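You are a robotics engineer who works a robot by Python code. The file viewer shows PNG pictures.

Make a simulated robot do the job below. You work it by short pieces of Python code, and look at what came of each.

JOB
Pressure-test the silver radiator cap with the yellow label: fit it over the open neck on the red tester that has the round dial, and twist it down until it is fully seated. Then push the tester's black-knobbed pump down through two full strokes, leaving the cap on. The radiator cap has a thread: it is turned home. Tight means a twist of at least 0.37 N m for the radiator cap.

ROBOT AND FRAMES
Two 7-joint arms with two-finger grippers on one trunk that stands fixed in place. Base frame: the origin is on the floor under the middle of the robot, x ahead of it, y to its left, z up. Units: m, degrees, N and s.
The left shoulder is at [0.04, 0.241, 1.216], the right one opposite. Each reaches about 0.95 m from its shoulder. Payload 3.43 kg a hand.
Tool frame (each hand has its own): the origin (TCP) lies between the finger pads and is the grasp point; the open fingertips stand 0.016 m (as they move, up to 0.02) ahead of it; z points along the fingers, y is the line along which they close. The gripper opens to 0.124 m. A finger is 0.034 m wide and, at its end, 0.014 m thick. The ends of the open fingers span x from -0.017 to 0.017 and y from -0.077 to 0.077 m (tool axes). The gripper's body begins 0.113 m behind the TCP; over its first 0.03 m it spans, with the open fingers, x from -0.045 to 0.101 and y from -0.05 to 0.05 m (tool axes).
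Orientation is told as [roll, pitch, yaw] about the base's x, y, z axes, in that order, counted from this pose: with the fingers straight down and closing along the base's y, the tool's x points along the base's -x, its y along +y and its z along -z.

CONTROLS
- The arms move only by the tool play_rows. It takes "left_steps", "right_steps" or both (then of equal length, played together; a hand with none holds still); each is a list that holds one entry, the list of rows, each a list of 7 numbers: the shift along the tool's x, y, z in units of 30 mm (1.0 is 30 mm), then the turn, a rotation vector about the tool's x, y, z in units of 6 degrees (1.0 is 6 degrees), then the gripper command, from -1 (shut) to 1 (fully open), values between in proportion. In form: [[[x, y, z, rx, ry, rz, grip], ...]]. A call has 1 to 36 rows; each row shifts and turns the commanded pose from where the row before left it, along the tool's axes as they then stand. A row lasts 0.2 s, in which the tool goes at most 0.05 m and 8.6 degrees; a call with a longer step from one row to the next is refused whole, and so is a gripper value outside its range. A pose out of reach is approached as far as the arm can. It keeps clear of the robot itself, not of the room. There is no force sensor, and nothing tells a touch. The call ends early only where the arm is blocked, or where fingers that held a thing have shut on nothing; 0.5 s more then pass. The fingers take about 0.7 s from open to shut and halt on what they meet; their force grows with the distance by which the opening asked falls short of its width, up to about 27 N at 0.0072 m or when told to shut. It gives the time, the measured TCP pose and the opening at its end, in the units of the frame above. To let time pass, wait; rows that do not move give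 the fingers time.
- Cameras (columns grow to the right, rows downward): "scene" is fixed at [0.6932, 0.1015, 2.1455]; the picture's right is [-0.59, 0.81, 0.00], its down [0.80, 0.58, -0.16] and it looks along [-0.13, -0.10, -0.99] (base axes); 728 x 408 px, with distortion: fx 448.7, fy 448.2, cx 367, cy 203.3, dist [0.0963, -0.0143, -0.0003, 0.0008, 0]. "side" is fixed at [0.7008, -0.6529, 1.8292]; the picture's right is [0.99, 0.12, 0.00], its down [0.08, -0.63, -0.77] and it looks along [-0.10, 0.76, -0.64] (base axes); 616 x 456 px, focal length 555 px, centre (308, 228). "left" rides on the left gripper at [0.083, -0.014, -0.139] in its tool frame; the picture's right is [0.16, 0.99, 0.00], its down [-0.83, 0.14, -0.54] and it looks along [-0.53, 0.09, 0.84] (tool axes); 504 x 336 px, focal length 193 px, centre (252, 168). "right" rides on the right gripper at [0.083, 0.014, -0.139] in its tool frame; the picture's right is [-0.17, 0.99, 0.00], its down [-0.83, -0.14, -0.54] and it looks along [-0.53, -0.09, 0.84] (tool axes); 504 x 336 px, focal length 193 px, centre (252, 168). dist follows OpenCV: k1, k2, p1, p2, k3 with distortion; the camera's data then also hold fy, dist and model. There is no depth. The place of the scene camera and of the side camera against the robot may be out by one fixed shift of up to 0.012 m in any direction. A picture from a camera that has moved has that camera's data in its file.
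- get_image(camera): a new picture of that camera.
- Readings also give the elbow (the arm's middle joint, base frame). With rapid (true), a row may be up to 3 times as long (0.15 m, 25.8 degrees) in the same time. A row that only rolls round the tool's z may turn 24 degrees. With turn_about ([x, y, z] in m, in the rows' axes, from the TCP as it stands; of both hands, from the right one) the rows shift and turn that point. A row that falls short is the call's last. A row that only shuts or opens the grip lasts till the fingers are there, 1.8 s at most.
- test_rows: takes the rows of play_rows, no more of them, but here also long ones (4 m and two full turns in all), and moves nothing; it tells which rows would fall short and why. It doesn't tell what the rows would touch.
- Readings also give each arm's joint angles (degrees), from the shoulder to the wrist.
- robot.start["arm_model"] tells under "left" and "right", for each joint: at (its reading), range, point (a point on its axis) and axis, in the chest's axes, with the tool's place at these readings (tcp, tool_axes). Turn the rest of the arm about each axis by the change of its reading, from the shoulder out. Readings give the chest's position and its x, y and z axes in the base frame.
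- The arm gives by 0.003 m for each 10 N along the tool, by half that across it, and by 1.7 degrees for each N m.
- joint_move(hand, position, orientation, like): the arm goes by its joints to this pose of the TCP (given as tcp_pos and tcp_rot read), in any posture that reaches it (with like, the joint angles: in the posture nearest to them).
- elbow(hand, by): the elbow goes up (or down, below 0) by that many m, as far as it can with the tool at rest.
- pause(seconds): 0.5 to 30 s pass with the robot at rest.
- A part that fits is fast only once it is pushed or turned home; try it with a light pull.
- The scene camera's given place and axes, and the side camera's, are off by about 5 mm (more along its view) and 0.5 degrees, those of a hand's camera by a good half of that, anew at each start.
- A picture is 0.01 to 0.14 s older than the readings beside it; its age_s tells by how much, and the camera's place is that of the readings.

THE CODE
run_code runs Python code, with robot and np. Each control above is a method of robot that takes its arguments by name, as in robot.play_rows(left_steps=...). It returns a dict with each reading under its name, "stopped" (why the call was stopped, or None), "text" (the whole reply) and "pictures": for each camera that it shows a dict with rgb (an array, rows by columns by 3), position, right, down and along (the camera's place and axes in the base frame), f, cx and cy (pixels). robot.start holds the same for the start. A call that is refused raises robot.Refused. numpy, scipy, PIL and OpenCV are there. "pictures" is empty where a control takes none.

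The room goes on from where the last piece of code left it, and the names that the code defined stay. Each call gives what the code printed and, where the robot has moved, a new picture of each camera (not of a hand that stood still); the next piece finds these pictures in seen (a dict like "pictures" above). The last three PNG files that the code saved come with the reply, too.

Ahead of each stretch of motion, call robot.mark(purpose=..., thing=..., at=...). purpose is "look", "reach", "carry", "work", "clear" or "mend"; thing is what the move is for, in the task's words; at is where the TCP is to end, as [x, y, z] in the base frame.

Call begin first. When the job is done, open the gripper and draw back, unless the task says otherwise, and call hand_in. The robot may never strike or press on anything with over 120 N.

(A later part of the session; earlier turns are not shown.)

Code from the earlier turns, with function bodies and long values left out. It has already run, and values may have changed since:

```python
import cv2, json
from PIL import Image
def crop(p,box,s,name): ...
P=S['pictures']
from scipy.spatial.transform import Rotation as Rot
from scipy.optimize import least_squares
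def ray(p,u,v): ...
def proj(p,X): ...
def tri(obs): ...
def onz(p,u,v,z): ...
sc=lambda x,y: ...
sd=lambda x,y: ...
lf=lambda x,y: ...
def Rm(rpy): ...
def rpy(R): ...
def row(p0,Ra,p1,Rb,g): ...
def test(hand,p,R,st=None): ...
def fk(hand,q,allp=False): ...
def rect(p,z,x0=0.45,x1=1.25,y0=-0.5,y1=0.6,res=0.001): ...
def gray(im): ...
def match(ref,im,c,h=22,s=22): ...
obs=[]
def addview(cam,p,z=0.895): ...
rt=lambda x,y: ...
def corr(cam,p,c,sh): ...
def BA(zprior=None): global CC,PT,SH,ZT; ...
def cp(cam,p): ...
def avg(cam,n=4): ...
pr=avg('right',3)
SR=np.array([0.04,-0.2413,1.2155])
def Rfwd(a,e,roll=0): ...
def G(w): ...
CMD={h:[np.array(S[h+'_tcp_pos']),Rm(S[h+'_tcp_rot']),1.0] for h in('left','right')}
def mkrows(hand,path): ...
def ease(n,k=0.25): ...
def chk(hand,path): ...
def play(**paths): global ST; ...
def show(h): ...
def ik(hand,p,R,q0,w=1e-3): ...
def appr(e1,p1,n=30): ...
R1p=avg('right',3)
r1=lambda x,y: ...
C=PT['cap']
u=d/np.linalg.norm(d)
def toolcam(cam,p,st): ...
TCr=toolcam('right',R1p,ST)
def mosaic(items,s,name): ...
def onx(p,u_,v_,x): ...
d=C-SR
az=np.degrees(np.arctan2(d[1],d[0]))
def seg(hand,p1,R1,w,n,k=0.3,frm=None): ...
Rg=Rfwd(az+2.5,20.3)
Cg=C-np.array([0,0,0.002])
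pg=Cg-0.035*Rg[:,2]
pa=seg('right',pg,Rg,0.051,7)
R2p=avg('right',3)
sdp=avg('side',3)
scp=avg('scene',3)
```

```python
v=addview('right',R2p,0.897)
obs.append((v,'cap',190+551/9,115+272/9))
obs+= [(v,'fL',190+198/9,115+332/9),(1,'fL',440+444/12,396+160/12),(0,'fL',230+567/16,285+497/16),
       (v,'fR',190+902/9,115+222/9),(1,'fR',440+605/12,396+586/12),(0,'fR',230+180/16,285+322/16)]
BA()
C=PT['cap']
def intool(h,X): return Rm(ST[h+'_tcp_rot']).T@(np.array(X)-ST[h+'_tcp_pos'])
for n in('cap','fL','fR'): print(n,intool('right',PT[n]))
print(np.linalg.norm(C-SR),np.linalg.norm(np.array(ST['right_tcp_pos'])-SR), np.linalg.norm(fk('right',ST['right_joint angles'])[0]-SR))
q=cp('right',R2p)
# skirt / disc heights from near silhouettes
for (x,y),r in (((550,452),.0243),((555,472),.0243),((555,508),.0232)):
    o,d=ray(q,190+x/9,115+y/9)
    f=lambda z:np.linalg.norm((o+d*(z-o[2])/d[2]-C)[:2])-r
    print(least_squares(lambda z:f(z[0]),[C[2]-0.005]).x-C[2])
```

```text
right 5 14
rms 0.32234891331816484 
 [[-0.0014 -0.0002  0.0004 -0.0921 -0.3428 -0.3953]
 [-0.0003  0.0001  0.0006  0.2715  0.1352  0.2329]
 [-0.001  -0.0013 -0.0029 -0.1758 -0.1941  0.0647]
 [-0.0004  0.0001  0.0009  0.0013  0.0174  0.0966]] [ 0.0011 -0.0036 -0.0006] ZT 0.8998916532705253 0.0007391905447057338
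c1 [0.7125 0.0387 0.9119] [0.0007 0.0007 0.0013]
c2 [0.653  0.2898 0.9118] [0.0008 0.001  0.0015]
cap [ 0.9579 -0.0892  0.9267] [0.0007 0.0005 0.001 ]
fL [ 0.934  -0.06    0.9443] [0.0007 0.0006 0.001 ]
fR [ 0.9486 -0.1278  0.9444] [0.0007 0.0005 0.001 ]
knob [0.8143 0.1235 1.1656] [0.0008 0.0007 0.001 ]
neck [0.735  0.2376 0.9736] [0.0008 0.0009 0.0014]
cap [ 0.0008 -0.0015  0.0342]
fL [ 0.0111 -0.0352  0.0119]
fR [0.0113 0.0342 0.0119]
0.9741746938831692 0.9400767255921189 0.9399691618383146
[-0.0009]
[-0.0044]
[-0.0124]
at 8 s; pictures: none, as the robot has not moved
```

```python
pg=CMD['right'][0]+Rg@np.array([0,-0.001,0.0068])
play(right=seg('right',pg,Rg,0.045,3))
R3p=avg('right',3);sdp=avg('side',3)
crop(R3p,(190,115,320,205),9,'a.png');crop(sdp,(440,396,520,456),12,'b.png')
print(intool('right',C),np.linalg.norm(np.array(ST['right_tcp_pos'])-SR))
print((proj(cp('right',R3p),C)[0]-[190,115])*9)
```

```text
t 9.8 stopped None
right [ 0.9309 -0.094   0.9347] [-0.2, 69.5, -168.2] w 0.045 q [71.1, -2.7, -65.3, 12.6, -139.6, 9.1, 17.0] 
  err mm [-0.7686 -0.278   0.7466] deg(base) [0.0271 0.2101 0.08  ]
[0.0021 0.0009 0.0284] 0.9456472598173168
[572.6137 290.1332]
at 10 s; pictures: scene, right, side, a.png, b.png
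```

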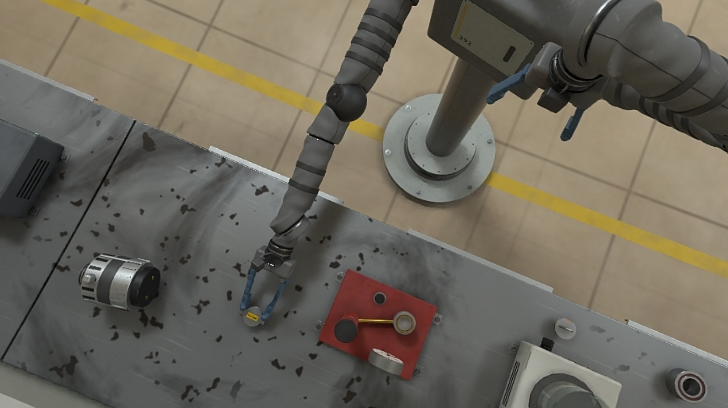

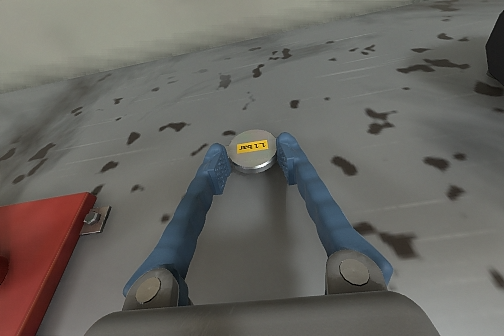

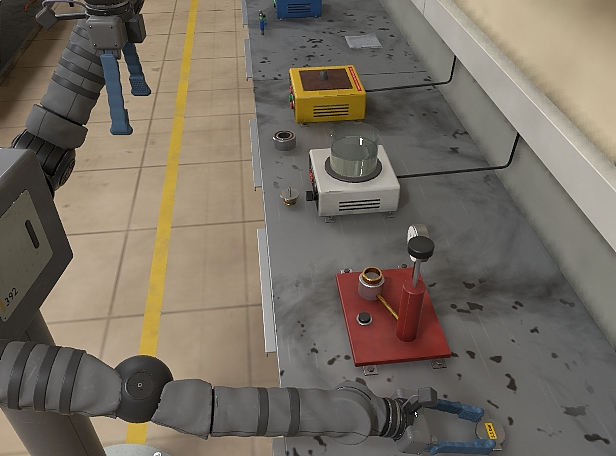

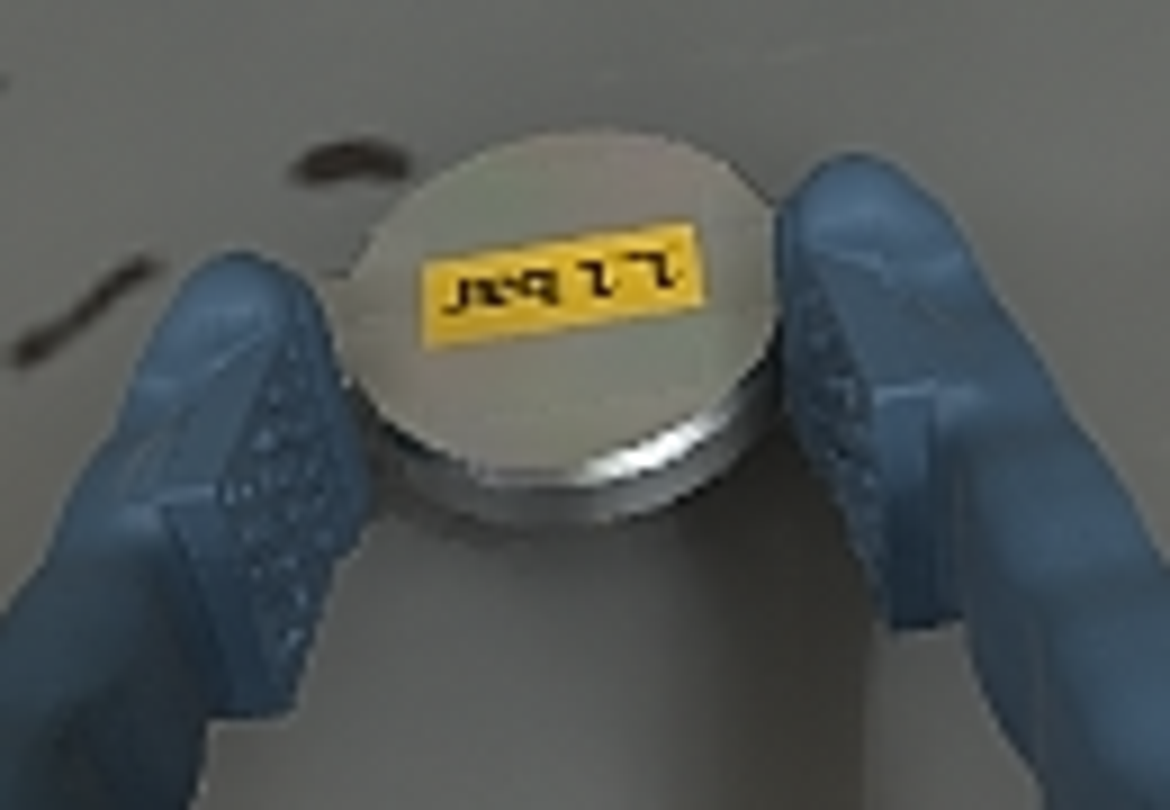

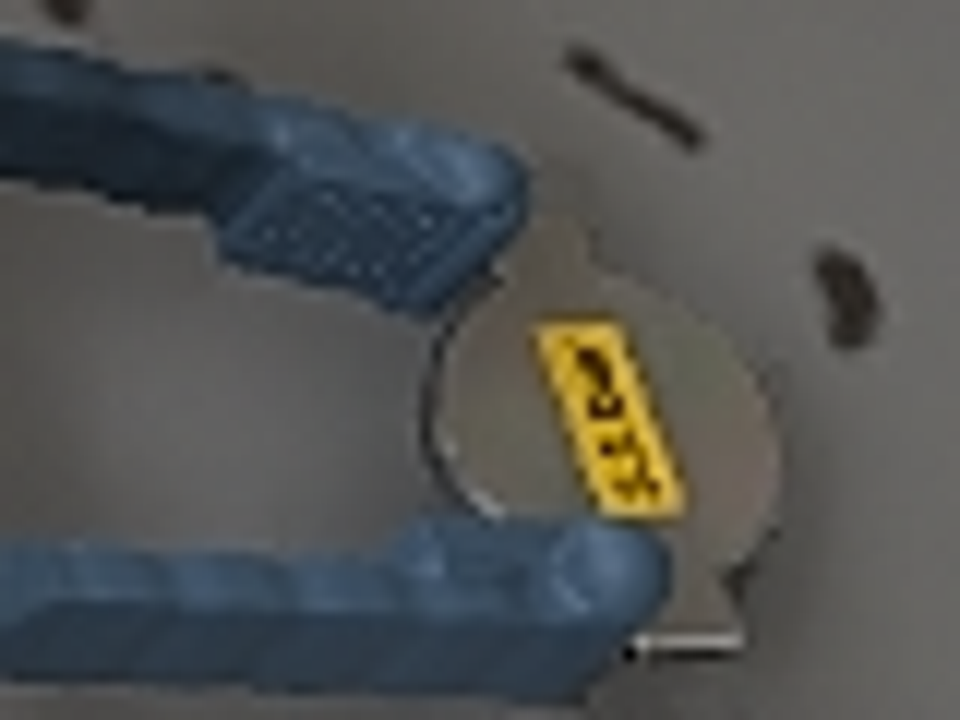

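```python
p,R,g=CMD['right']
pa=[(p,R,G(0.032))]
pb=seg('right',p+[-0.04,-0.006,0.003],Rfwd(az+8.5,20.3),None,7,frm=pa[-1])
chk('right',pa+pb)
robot.mark(purpose='carry',thing='silver radiator cap',at=[float(v) for v in pb[-1][0]])
play(right=pa+pb)
R4p=avg('right',3);sdp=avg('side',3)
crop(R4p,(190,100,320,205),9,'a.png');crop(sdp,(420,396,520,456),12,'b.png')
```

```text
max step 0.008269229040857088 1.2233009708737885
every row is in reach
t 12.1 stopped None
right [ 0.8924 -0.1012  0.9379] [-0.1, 69.7, -162.1] w 0.0316 q [64.8, 14.7, -68.0, 46.7, -159.1, 20.5, 33.4] 
  err mm [ 0.7314 -1.478   0.9466] deg(base) [0.033  0.0107 0.0863]
at 12 s; pictures: scene, right, side, a.png, b.png
```

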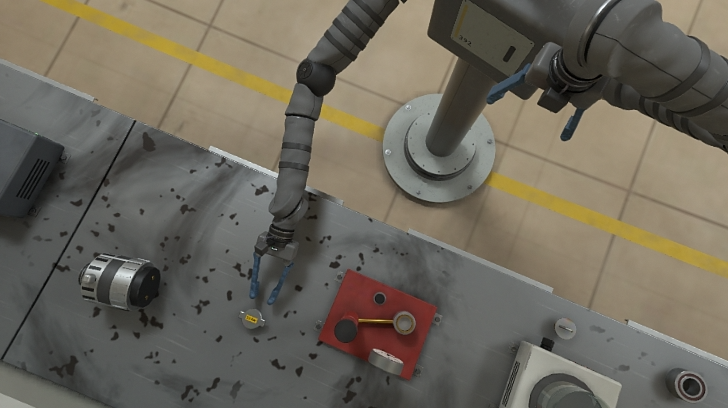

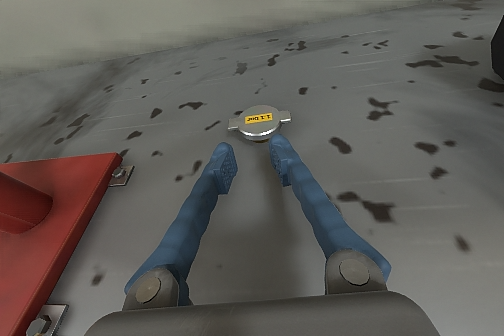

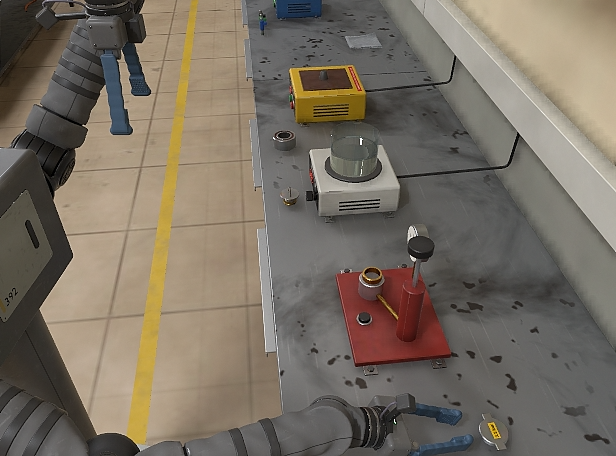

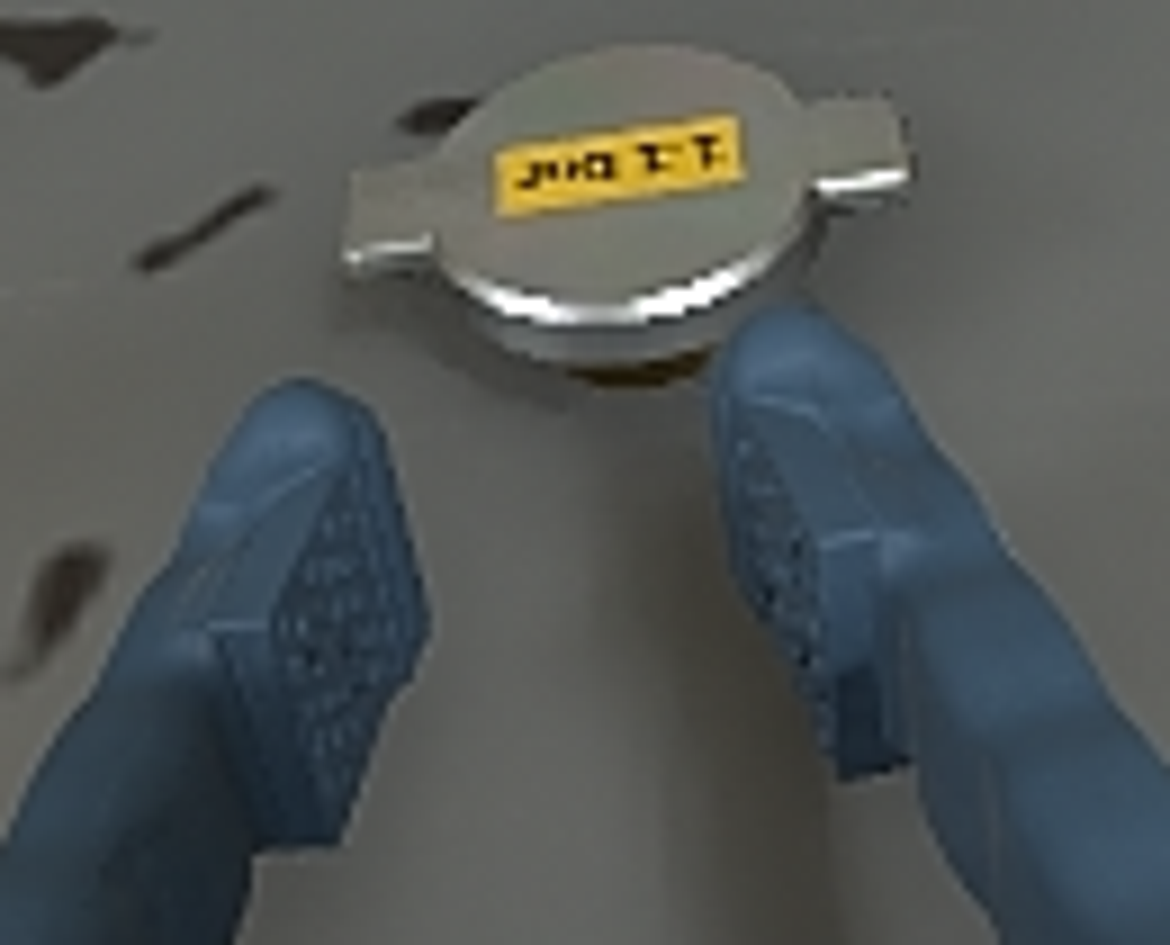

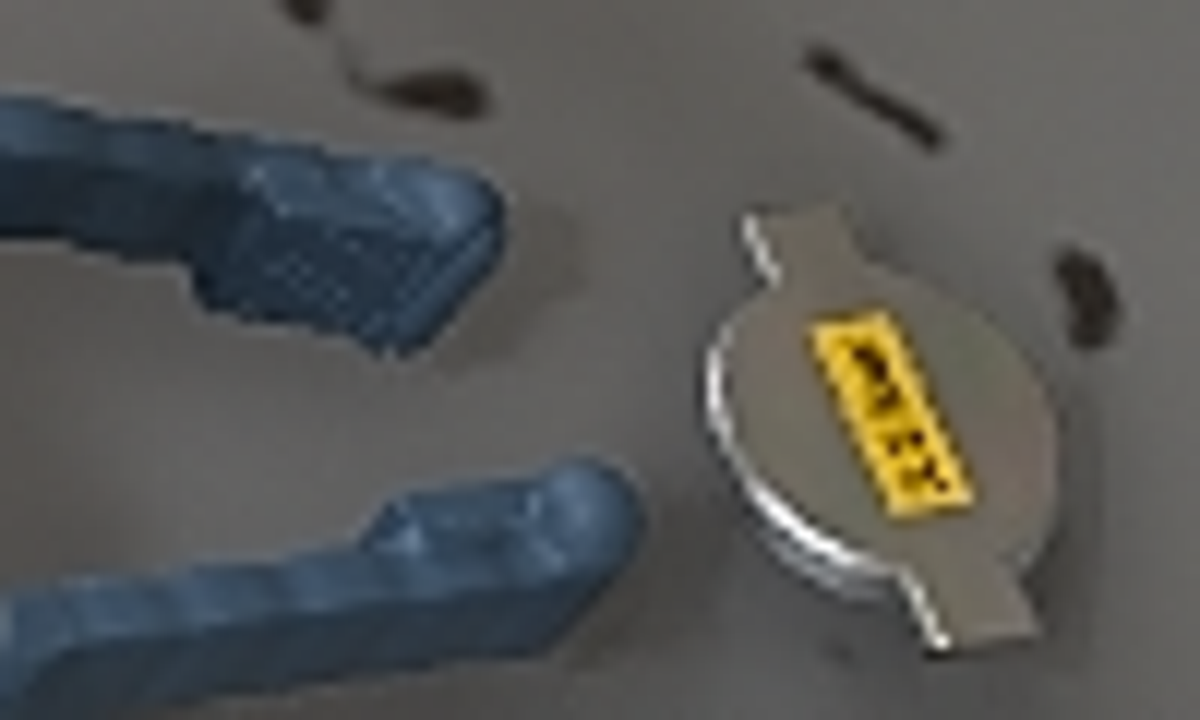

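```python
scp=avg('scene',3)
def label(p,c,r=25):
    x0,y0=max(0,int(c[0])-r),max(0,int(c[1])-r)
    im=p['rgb'][y0:y0+2*r,x0:x0+2*r];im=cv2.resize(im,None,fx=8,fy=8,interpolation=cv2.INTER_CUBIC).astype(float)
    y=im[...,0]-im[...,2];m=(y>0.45*y.max()).astype(np.uint8)
    cs=max(cv2.findContours(m,cv2.RETR_EXTERNAL,cv2.CHAIN_APPROX_NONE)[0],key=cv2.contourArea);h=cv2.convexHull(cs);M=cv2.moments(h)
    return (x0+(M['m10']/M['m00']+.5)/8,y0+(M['m01']/M['m00']+.5)/8),(h[:,0]+.5)/8+[x0,y0]
def capfix(lst,guess):
    o=[]
    for cam,p in lst:
        q=cp(cam,p);c,h=label(p,proj(q,guess)[0]);o.append((q,*c))
    X,e=tri(o)
    for cam,p in lst:
        q=cp(cam,p);c,h=label(p,proj(q,guess)[0]);W=np.array([onz(q,*a,X[2])[:2] for a in h])*1000
        M=cv2.moments(W.astype(np.float32));print(cam,'label dir',round(np.degrees(0.5*np.arctan2(2*M['mu11'],M['mu20']-M['mu02']))%180,1))
    return X,e
C2,e=capfix([('right',R4p),('side',sdp),('scene',scp)],C);print(C2,e,C2-C,np.linalg.norm(C2-SR),np.linalg.norm((C2-SR)[:2]))
q=cp('right',R4p)
for a in [(570,374),(600,384),(630,387),(665,383),(700,370)]:
    X=onz(q,190+a[0]/9,100+a[1]/9,ZT);print(X-C2,np.linalg.norm((X-C2)[:2]))
im=Image.fromarray((np.clip(R4p['rgb']/255.*1.6,0,1)**0.7*255).astype(np.uint8)).crop((222,100,298,150));im.resize((76*16,50*16),Image.LANCZOS).save('a.png')
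Image.fromarray(rect(cp('scene',scp),ZT,0.3,1.3,-0.9,1.1,0.0015)).save('b.png')
```

```text
right label dir 106.6
side label dir 105.6
scene label dir 105.4
[ 0.9644 -0.0871  0.9268] [0.0008, 0.0009, 0.0001] [0.0065 0.0021 0.0001] 0.9806328007975259 0.9371728762613651
[-0.01    0.0088 -0.0269] 0.013323302589658333
[-0.0114  0.0042 -0.0269] 0.012161968852193976
[-0.0115  0.     -0.0269] 0.011522165599390444
[-0.0103 -0.0045 -0.0269] 0.011261073064744683
[-0.0075 -0.0087 -0.0269] 0.011477368846239542
at 12 s; pictures: a.png, b.png
```

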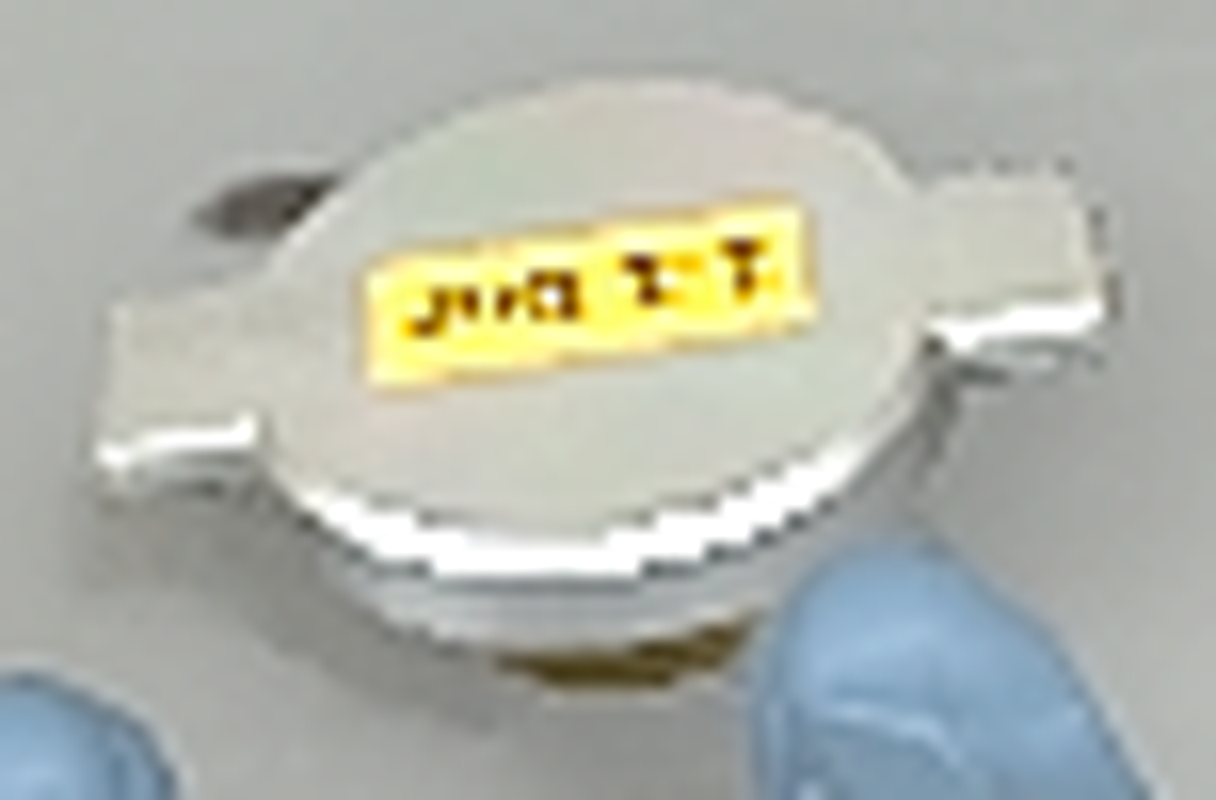

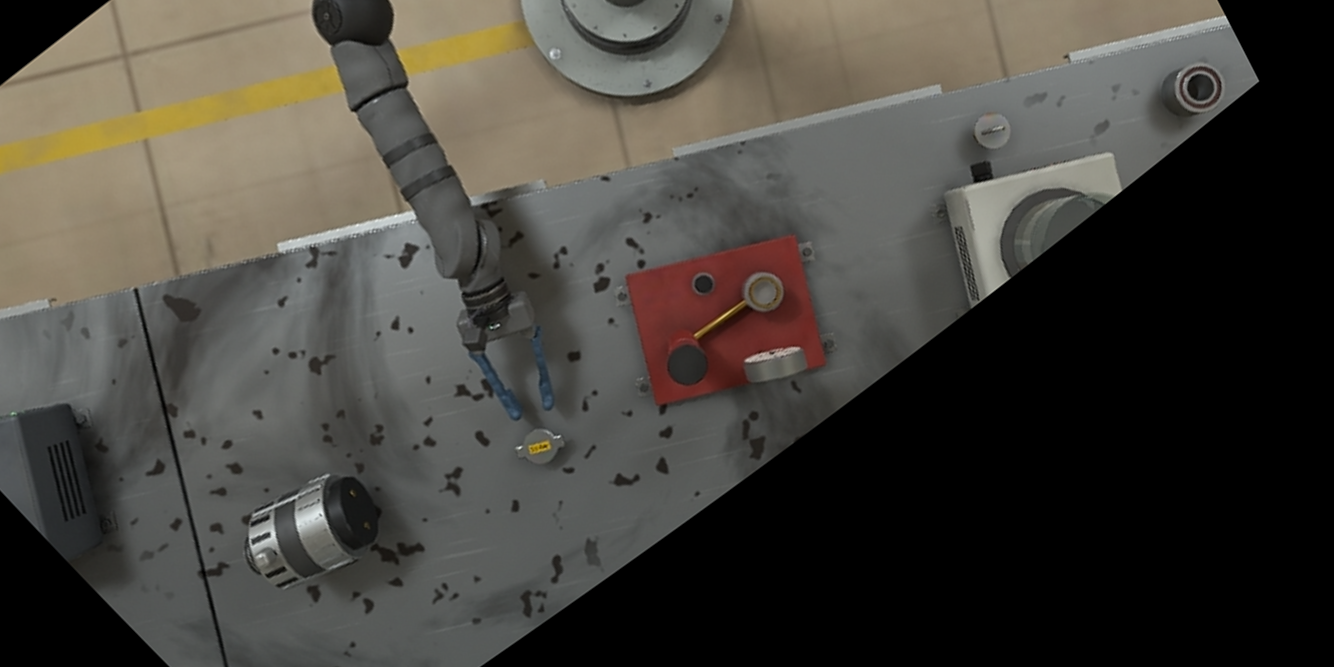

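```python
e_=np.array([np.cos(np.radians(14)),np.sin(np.radians(14)),0]);ez=np.array([0,0,1.])
Q=np.r_[C2[:2],ZT]-0.0115*e_
TIP=np.array([-0.010,0.0512,0.0125])
Rt=Rfwd(9.5+11.0,17.5)
def tcp_for(x,z,R=None):
    R=Rt if R is None else R
    return Q+x*e_+z*ez-R@TIP
def tipnow():
    X=np.array(ST['right_tcp_pos'])+Rm(ST['right_tcp_rot'])@TIP-Q
    x,y,z=X@e_,X@np.cross(ez,e_),X[2];print('tip x,y,z mm',np.round([x*1e3,y*1e3,z*1e3],1),'rho',round(np.hypot(x,z)*1e3,1),'gamma',round(np.degrees(np.arctan2(-x,z)),1))
def bez(hand,ctrl,R1,w,n,k=0.3,frm=None):
    from math import comb
    f=frm or CMD[hand];Pn=[f[0]]+[np.array(c,float) for c in ctrl];m=len(Pn)-1
    base=seg(hand,Pn[-1],R1,w,n,k,frm)
    return [(sum(comb(m,i)*s**i*(1-s)**(m-i)*Pn[i] for i in range(m+1)),b[1],b[2]) for s,b in zip(ease(n,k),base)]
pe=tcp_for(-0.0045,0.0352)
print('wrist dist',np.linalg.norm(pe-0.245*Rt[:,2]-SR))
p=CMD['right'][0]
pa=bez('right',[p+[0.004,0.015,0.025],pe+[0,0,0.016],pe],Rt,0.085,10)
for a,B,g in pa:
    w=(g+1)*.062
    print([ (round(np.linalg.norm((a+B@[-.01,sg*(w/2+.008),.0125]-C2)[:2]),4),round((a+B@[-.01,sg*(w/2+.008),.0125])[2],4)) for sg in(1,-1)])
arc=[(tcp_for(-0.0335*np.sin(t),0.0335*np.cos(t)),Rt,G(0.085)) for t in np.radians([10,20,30,40,50,58])]
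chk('right',pa+arc)
```

```text
wrist dist 0.7005733334470685
[(np.float64(0.0655), np.float64(0.925)), (np.float64(0.0736), np.float64(0.925))]
[(np.float64(0.0627), np.float64(0.9298)), (np.float64(0.0741), np.float64(0.9298))]
[(np.float64(0.0564), np.float64(0.9363)), (np.float64(0.0754), np.float64(0.9363))]
[(np.float64(0.0472), np.float64(0.9417)), (np.float64(0.0783), np.float64(0.9417))]
[(np.float64(0.0376), np.float64(0.9445)), (np.float64(0.0833), np.float64(0.9445))]
[(np.float64(0.0287), np.float64(0.9448)), (np.float64(0.0898), np.float64(0.9448))]
[(np.float64(0.0217), np.float64(0.9427)), (np.float64(0.0966), np.float64(0.9427))]
[(np.float64(0.0177), np.float64(0.9391)), (np.float64(0.1016), np.float64(0.9391))]
[(np.float64(0.0163), np.float64(0.9362)), (np.float64(0.1041), np.float64(0.9362))]
[(np.float64(0.0161), np.float64(0.9351)), (np.float64(0.1047), np.float64(0.9351))]
max step 0.012607240042209417 0.5451025345503121
every row is in reach
at 12 s; pictures: scene, side
```

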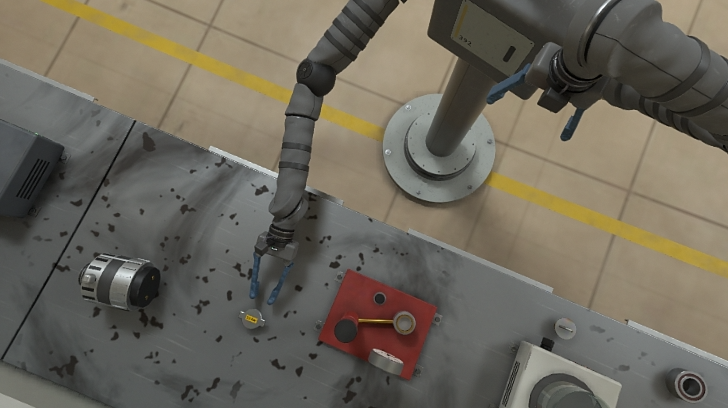

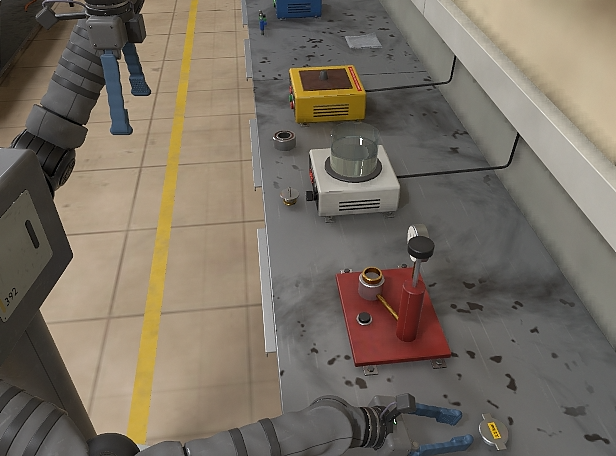

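```python
robot.mark(purpose='mend',thing='silver radiator cap',at=[float(v) for v in pe])
play(right=pa);tipnow()
def look3(n=3):
    global rp,sdp,scp
    rp=avg('right',n);sdp=avg('side',n);scp=avg('scene',n)
look3()
crop(rp,(250,95,370,195),9,'a.png');crop(sdp,(440,396,520,456),12,'b.png');crop(scp,(230,290,290,340),16,'c.png')
```

```text
t 14.7 stopped None
right [ 0.9229 -0.049   0.9481] [0.0, 72.6, -159.6] w 0.0834 q [78.2, -3.0, -125.3, 16.0, -104.5, -5.1, 46.8] 
  err mm [ 0.3052 -2.865  -0.2876] deg(base) [ 0.0349 -0.0937 -0.1   ]
tip x,y,z mm [-5.  -2.9 34.9] rho 35.3 gamma 8.1
at 15 s; pictures: scene, right, side, a.png, b.png, c.png
```

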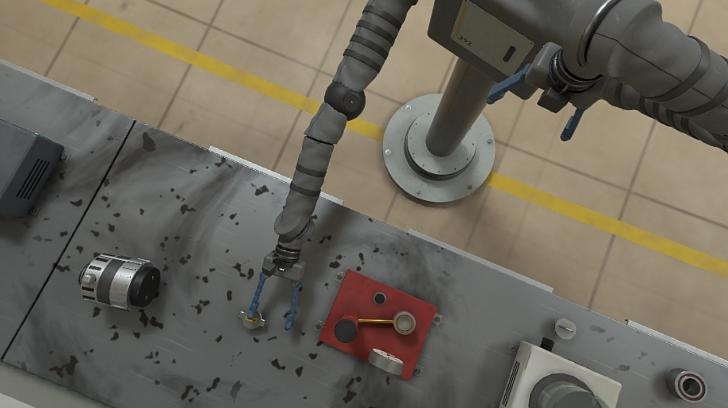

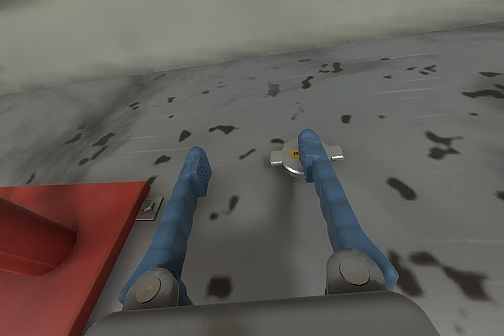

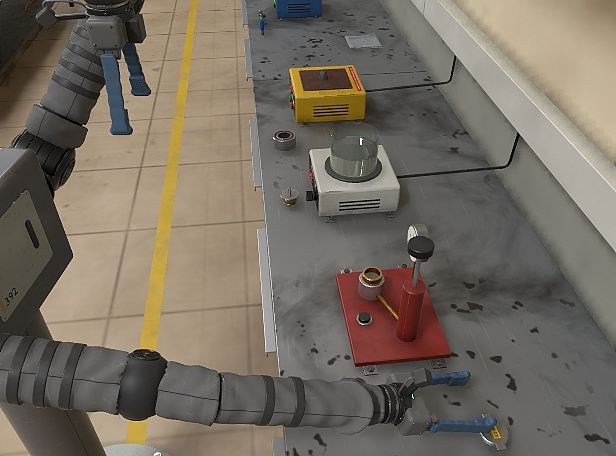

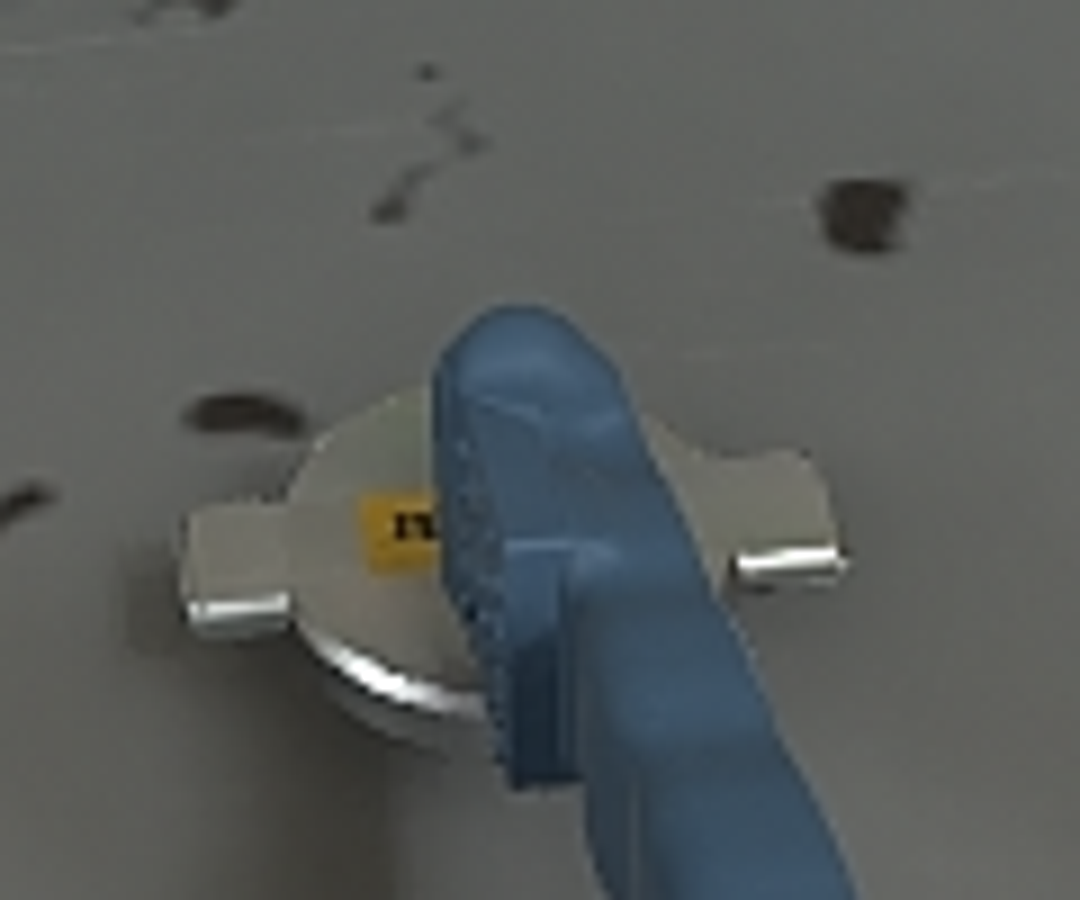

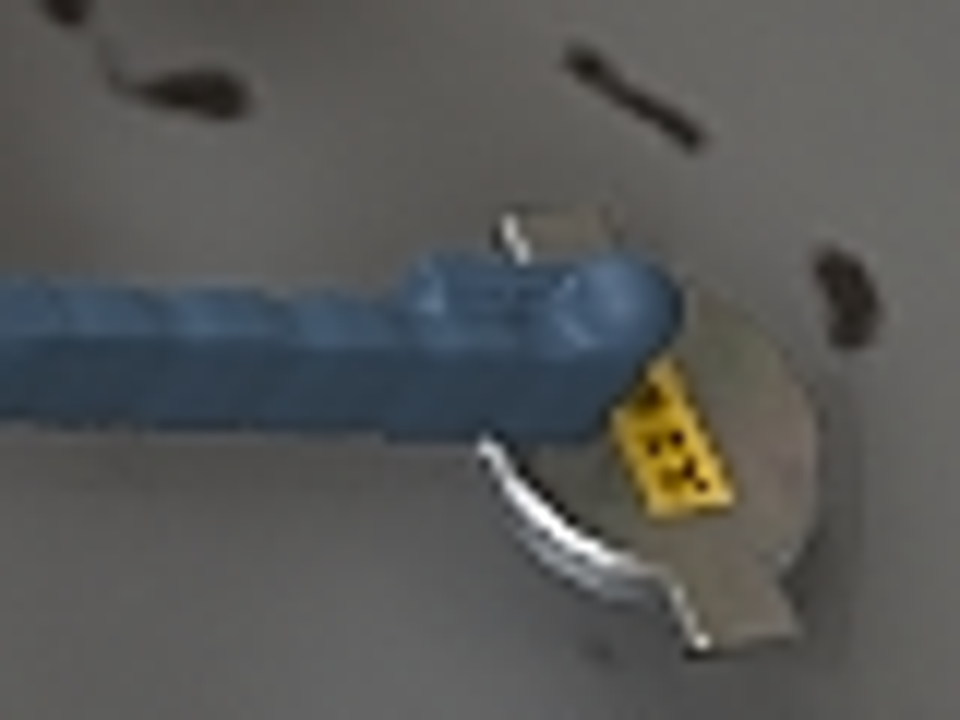

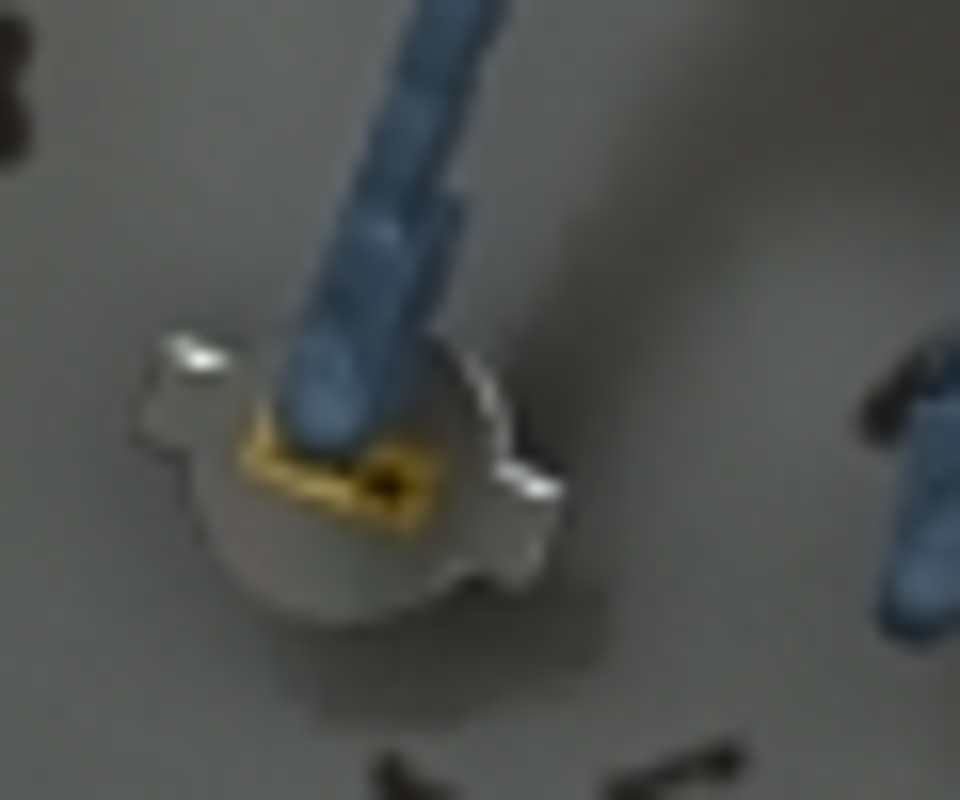

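```python
ey=np.cross(ez,e_);g=CMD['right'][2]
def arcp(rho,gam,dy=0.0005): return (tcp_for(-rho*np.sin(np.radians(gam)),rho*np.cos(np.radians(gam)))+dy*ey,Rt,g)
pa=[arcp(0.0335,7.8,.001),arcp(0.0322,8.2,.001),arcp(0.0322,11,.001),arcp(0.0324,16),arcp(0.0327,22),arcp(0.033,27)]
chk('right',pa+[arcp(0.0335,t) for t in(35,43,50,58)])
robot.mark(purpose='mend',thing='silver radiator cap',at=[float(v) for v in pa[-1][0]])
play(right=pa);tipnow();look3()
crop(rp,(250,95,370,195),9,'a.png');crop(sdp,(440,396,520,456),12,'b.png');crop(scp,(230,290,290,340),16,'c.png')
```

```text
max step 0.004673683740856415 4.870715244563433e-16
every row is in reach
t 16.6 stopped None
right [ 0.9125 -0.0496  0.9431] [1.2, 72.9, -158.4] w 0.0834 q [67.3, 3.3, -65.3, 28.8, -142.4, 9.7, 17.1] 
  err mm [ 0.1965 -1.4144  0.5091] deg(base) [-0.1894 -0.5015 -0.0457]
tip x,y,z mm [-15.1  -1.   30.3] rho 33.8 gamma 26.5
at 17 s; pictures: scene, right, side, a.png, b.png, c.png
```

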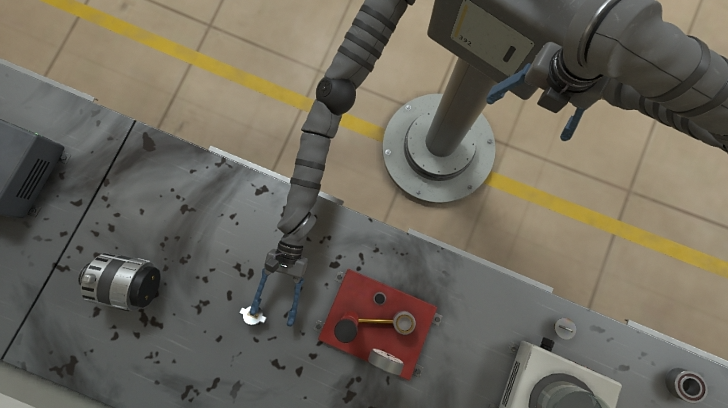

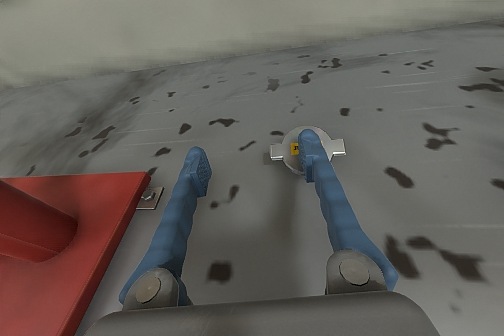

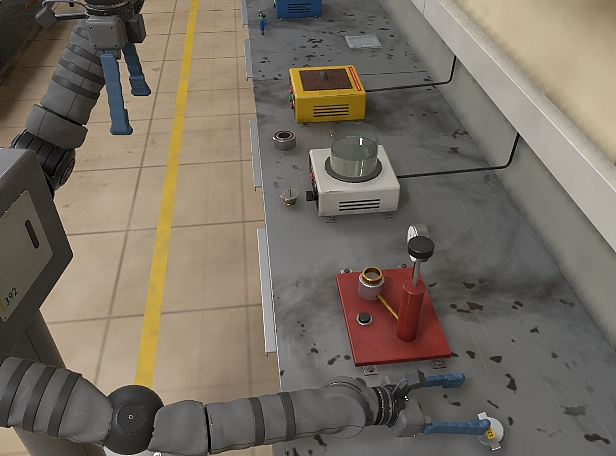

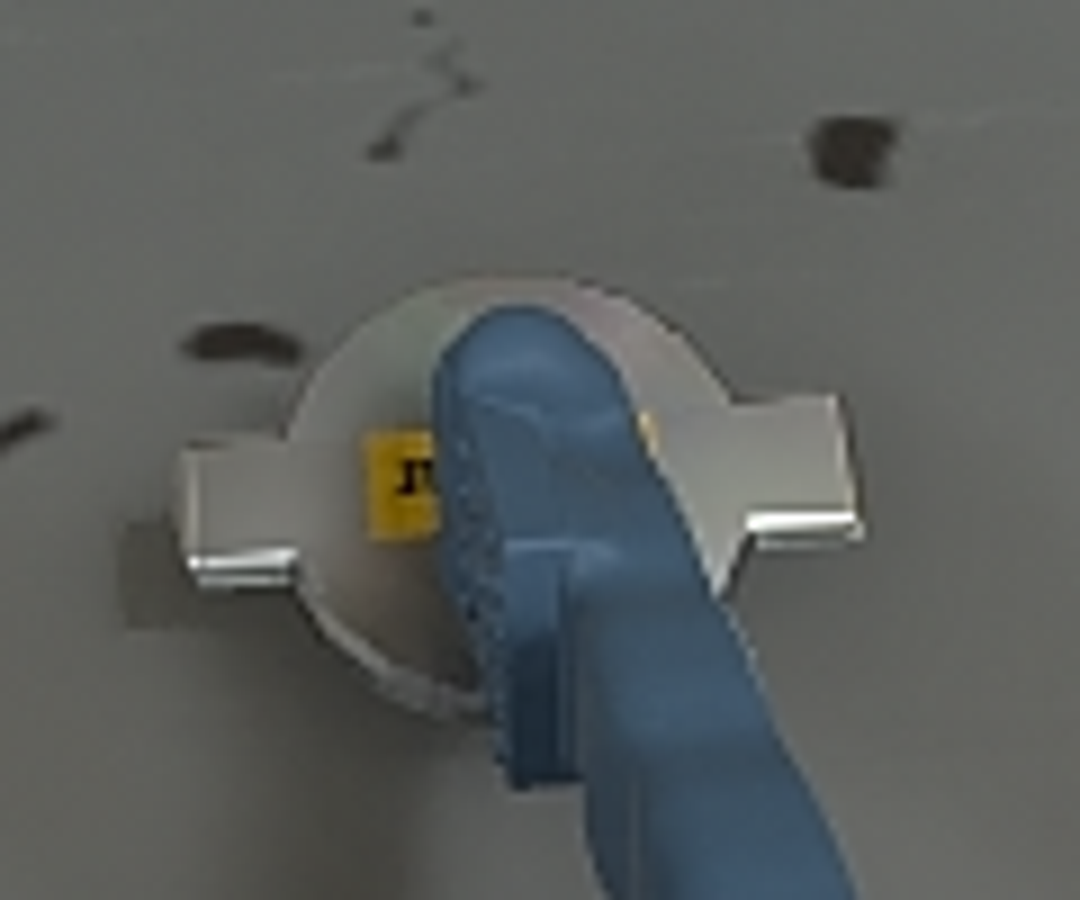

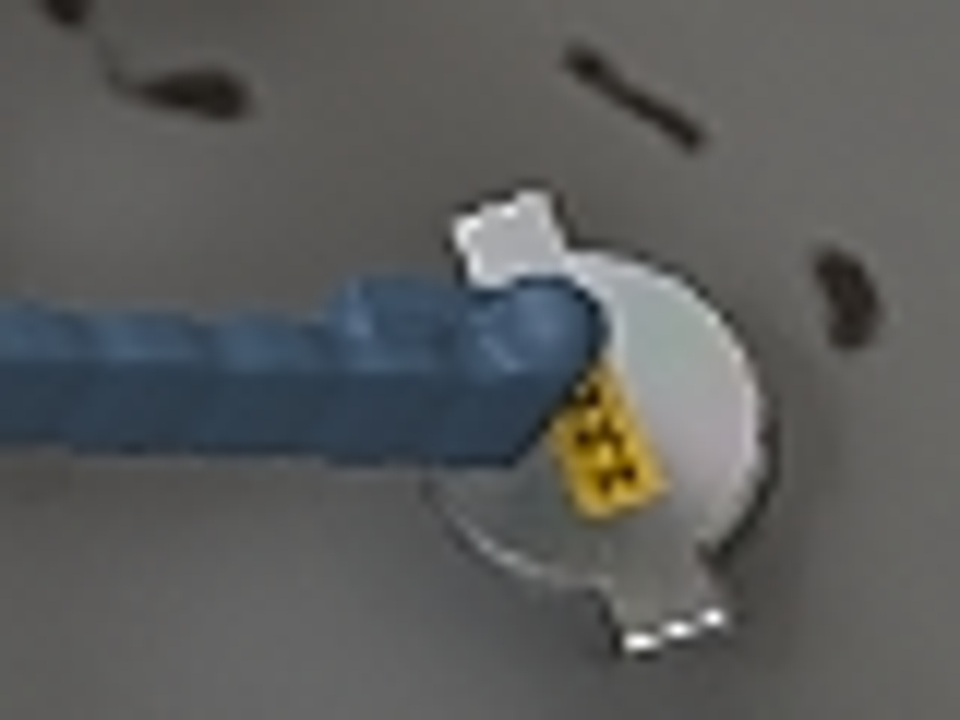

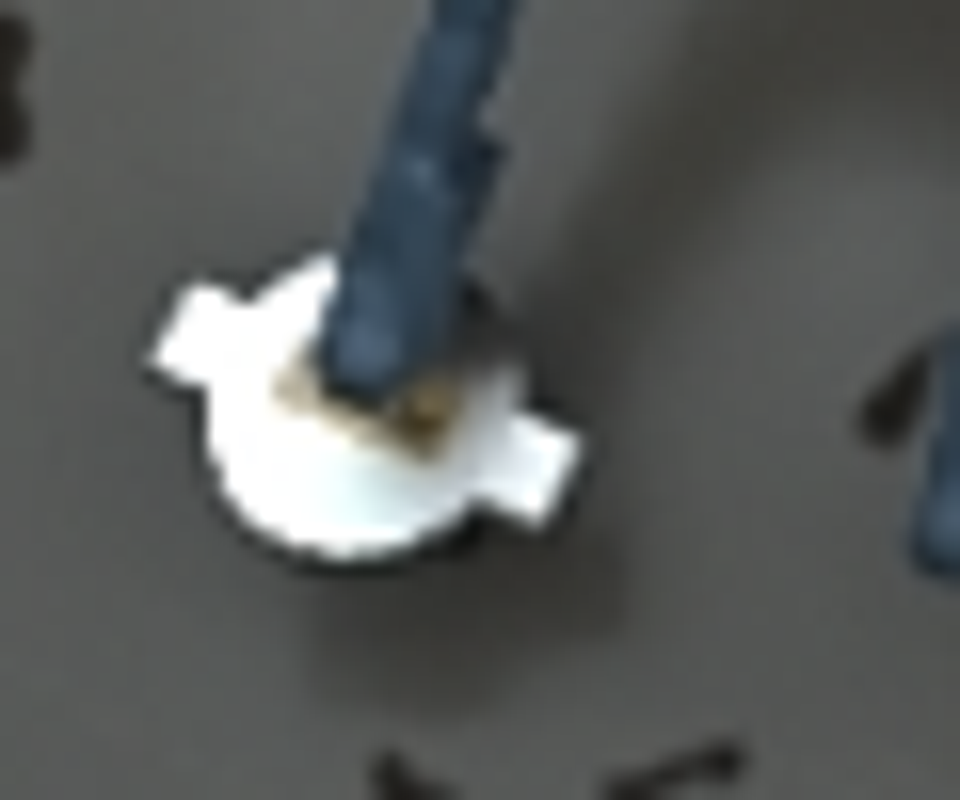

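```python
# cap frame: x away from robot, y to the left (ears), z up; origin top centre
EA={'Lf':[.0073,.0346,0],'Ln':[-.0073,.0346,0],'Rf':[.0073,-.0346,0],'Rn':[-.0073,-.0346,0],'c':[0,0,0.0003]}
def fitcap(corners,rims,x0):
    th=np.linspace(0,2*np.pi,720);ring=np.c_[.0243*np.cos(th),.0243*np.sin(th),0*th]
    def f(x):
        R=Rot.from_rotvec(x[3:]).as_matrix();r=[]
        for q,k,uu,vv in corners: r+=list(proj(q,x[:3]+R@EA[k])[0]-[uu,vv])
        for q,uu,vv in rims:
            c=proj(q,x[:3]+ring@R.T);i=np.argmin(np.linalg.norm(c-[uu,vv],axis=1));t=c[(i+1)%719]-c[i-1];t/=np.linalg.norm(t);dd=c[i]-[uu,vv];r.append(t[0]*dd[1]-t[1]*dd[0])
        return r
    s=least_squares(f,x0,x_scale=[.001]*3+[.03]*3);R=Rot.from_rotvec(s.x[3:]).as_matrix();n=R[:,2]
    print('c',s.x[:3],'tilt',np.degrees(np.arccos(n[2])).round(1),'toward',np.degrees(np.arctan2(n[1],n[0])).round(0),'ears',R[:,1],'rms',np.sqrt(np.mean(np.square(s.fun))).round(2));return s.x[:3],R
qr,qs,qc=cp('right',rp),cp('side',sdp),cp('scene',scp)
a_=lambda x,y:(250+x/9,95+y/9);b_=lambda x,y:(440+x/12,396+y/12);c_=lambda x,y:(230+x/16,290+y/16)
c,R=fitcap([(qr,'Lf',*a_(192,445)),(qr,'Ln',*a_(200,557)),(qr,'Rf',*a_(836,397)),(qr,'Rn',*a_(858,512)),(qs,'Lf',*b_(540,192)),(qs,'Ln',*b_(462,220)),(qs,'Rf',*b_(725,605)),(qs,'Rn',*b_(632,638)),(qc,'Lf',*c_(538,520)),(qc,'Ln',*c_(575,440)),(qc,'Rf',*c_(157,358)),(qc,'Rn',*c_(200,290))],
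 [(qr,*a_(510,277)),(qr,*a_(680,340)),(qr,*a_(350,345)),(qr,*a_(400,675)),(qs,*b_(762,420)),(qs,*b_(680,285)),(qs,*b_(510,552)),(qc,*c_(330,553))],np.r_[C2,0,-.2,.28])
X=np.array(ST['right_tcp_pos'])+Rm(ST['right_tcp_rot'])@TIP
print('tip in cap',R.T@(X-c),'foot edge',c+R@[-.0115,0,-.0265]-Q)
```

```text
c [ 0.9548 -0.0888  0.929 ] tilt 23.2 toward -165.0 ears [-0.2539  0.9672  0.0021] rms 0.57
tip in cap [-0.0151 -0.0014  0.0077] foot edge [0.0014 0.0011 0.0003]
at 17 s; pictures: none, as the robot has not moved
```

```python
pa=[arcp(0.0331,31),arcp(0.0332,37),arcp(0.0333,44),arcp(0.0333,50),arcp(0.0333,54)]
robot.mark(purpose='mend',thing='silver radiator cap',at=[float(v) for v in pa[-1][0]])
play(right=pa);tipnow();look3()
crop(rp,(250,95,370,195),9,'a.png');crop(sdp,(440,396,520,456),12,'b.png');crop(scp,(230,290,290,340),16,'c.png')
```

```text
t 18.2 stopped None
right [ 0.9013 -0.0528  0.9328] [0.2, 72.8, -159.4] w 0.0834 q [62.9, 5.6, -58.2, 36.1, -154.1, 13.6, 19.9] 
  err mm [ 0.5999 -1.7213  0.0391] deg(base) [ 0.0495 -0.3018 -0.0909]
tip x,y,z mm [-26.8  -1.3  19.7] rho 33.3 gamma 53.6
at 18 s; pictures: scene, right, side, a.png, b.png, c.png
```

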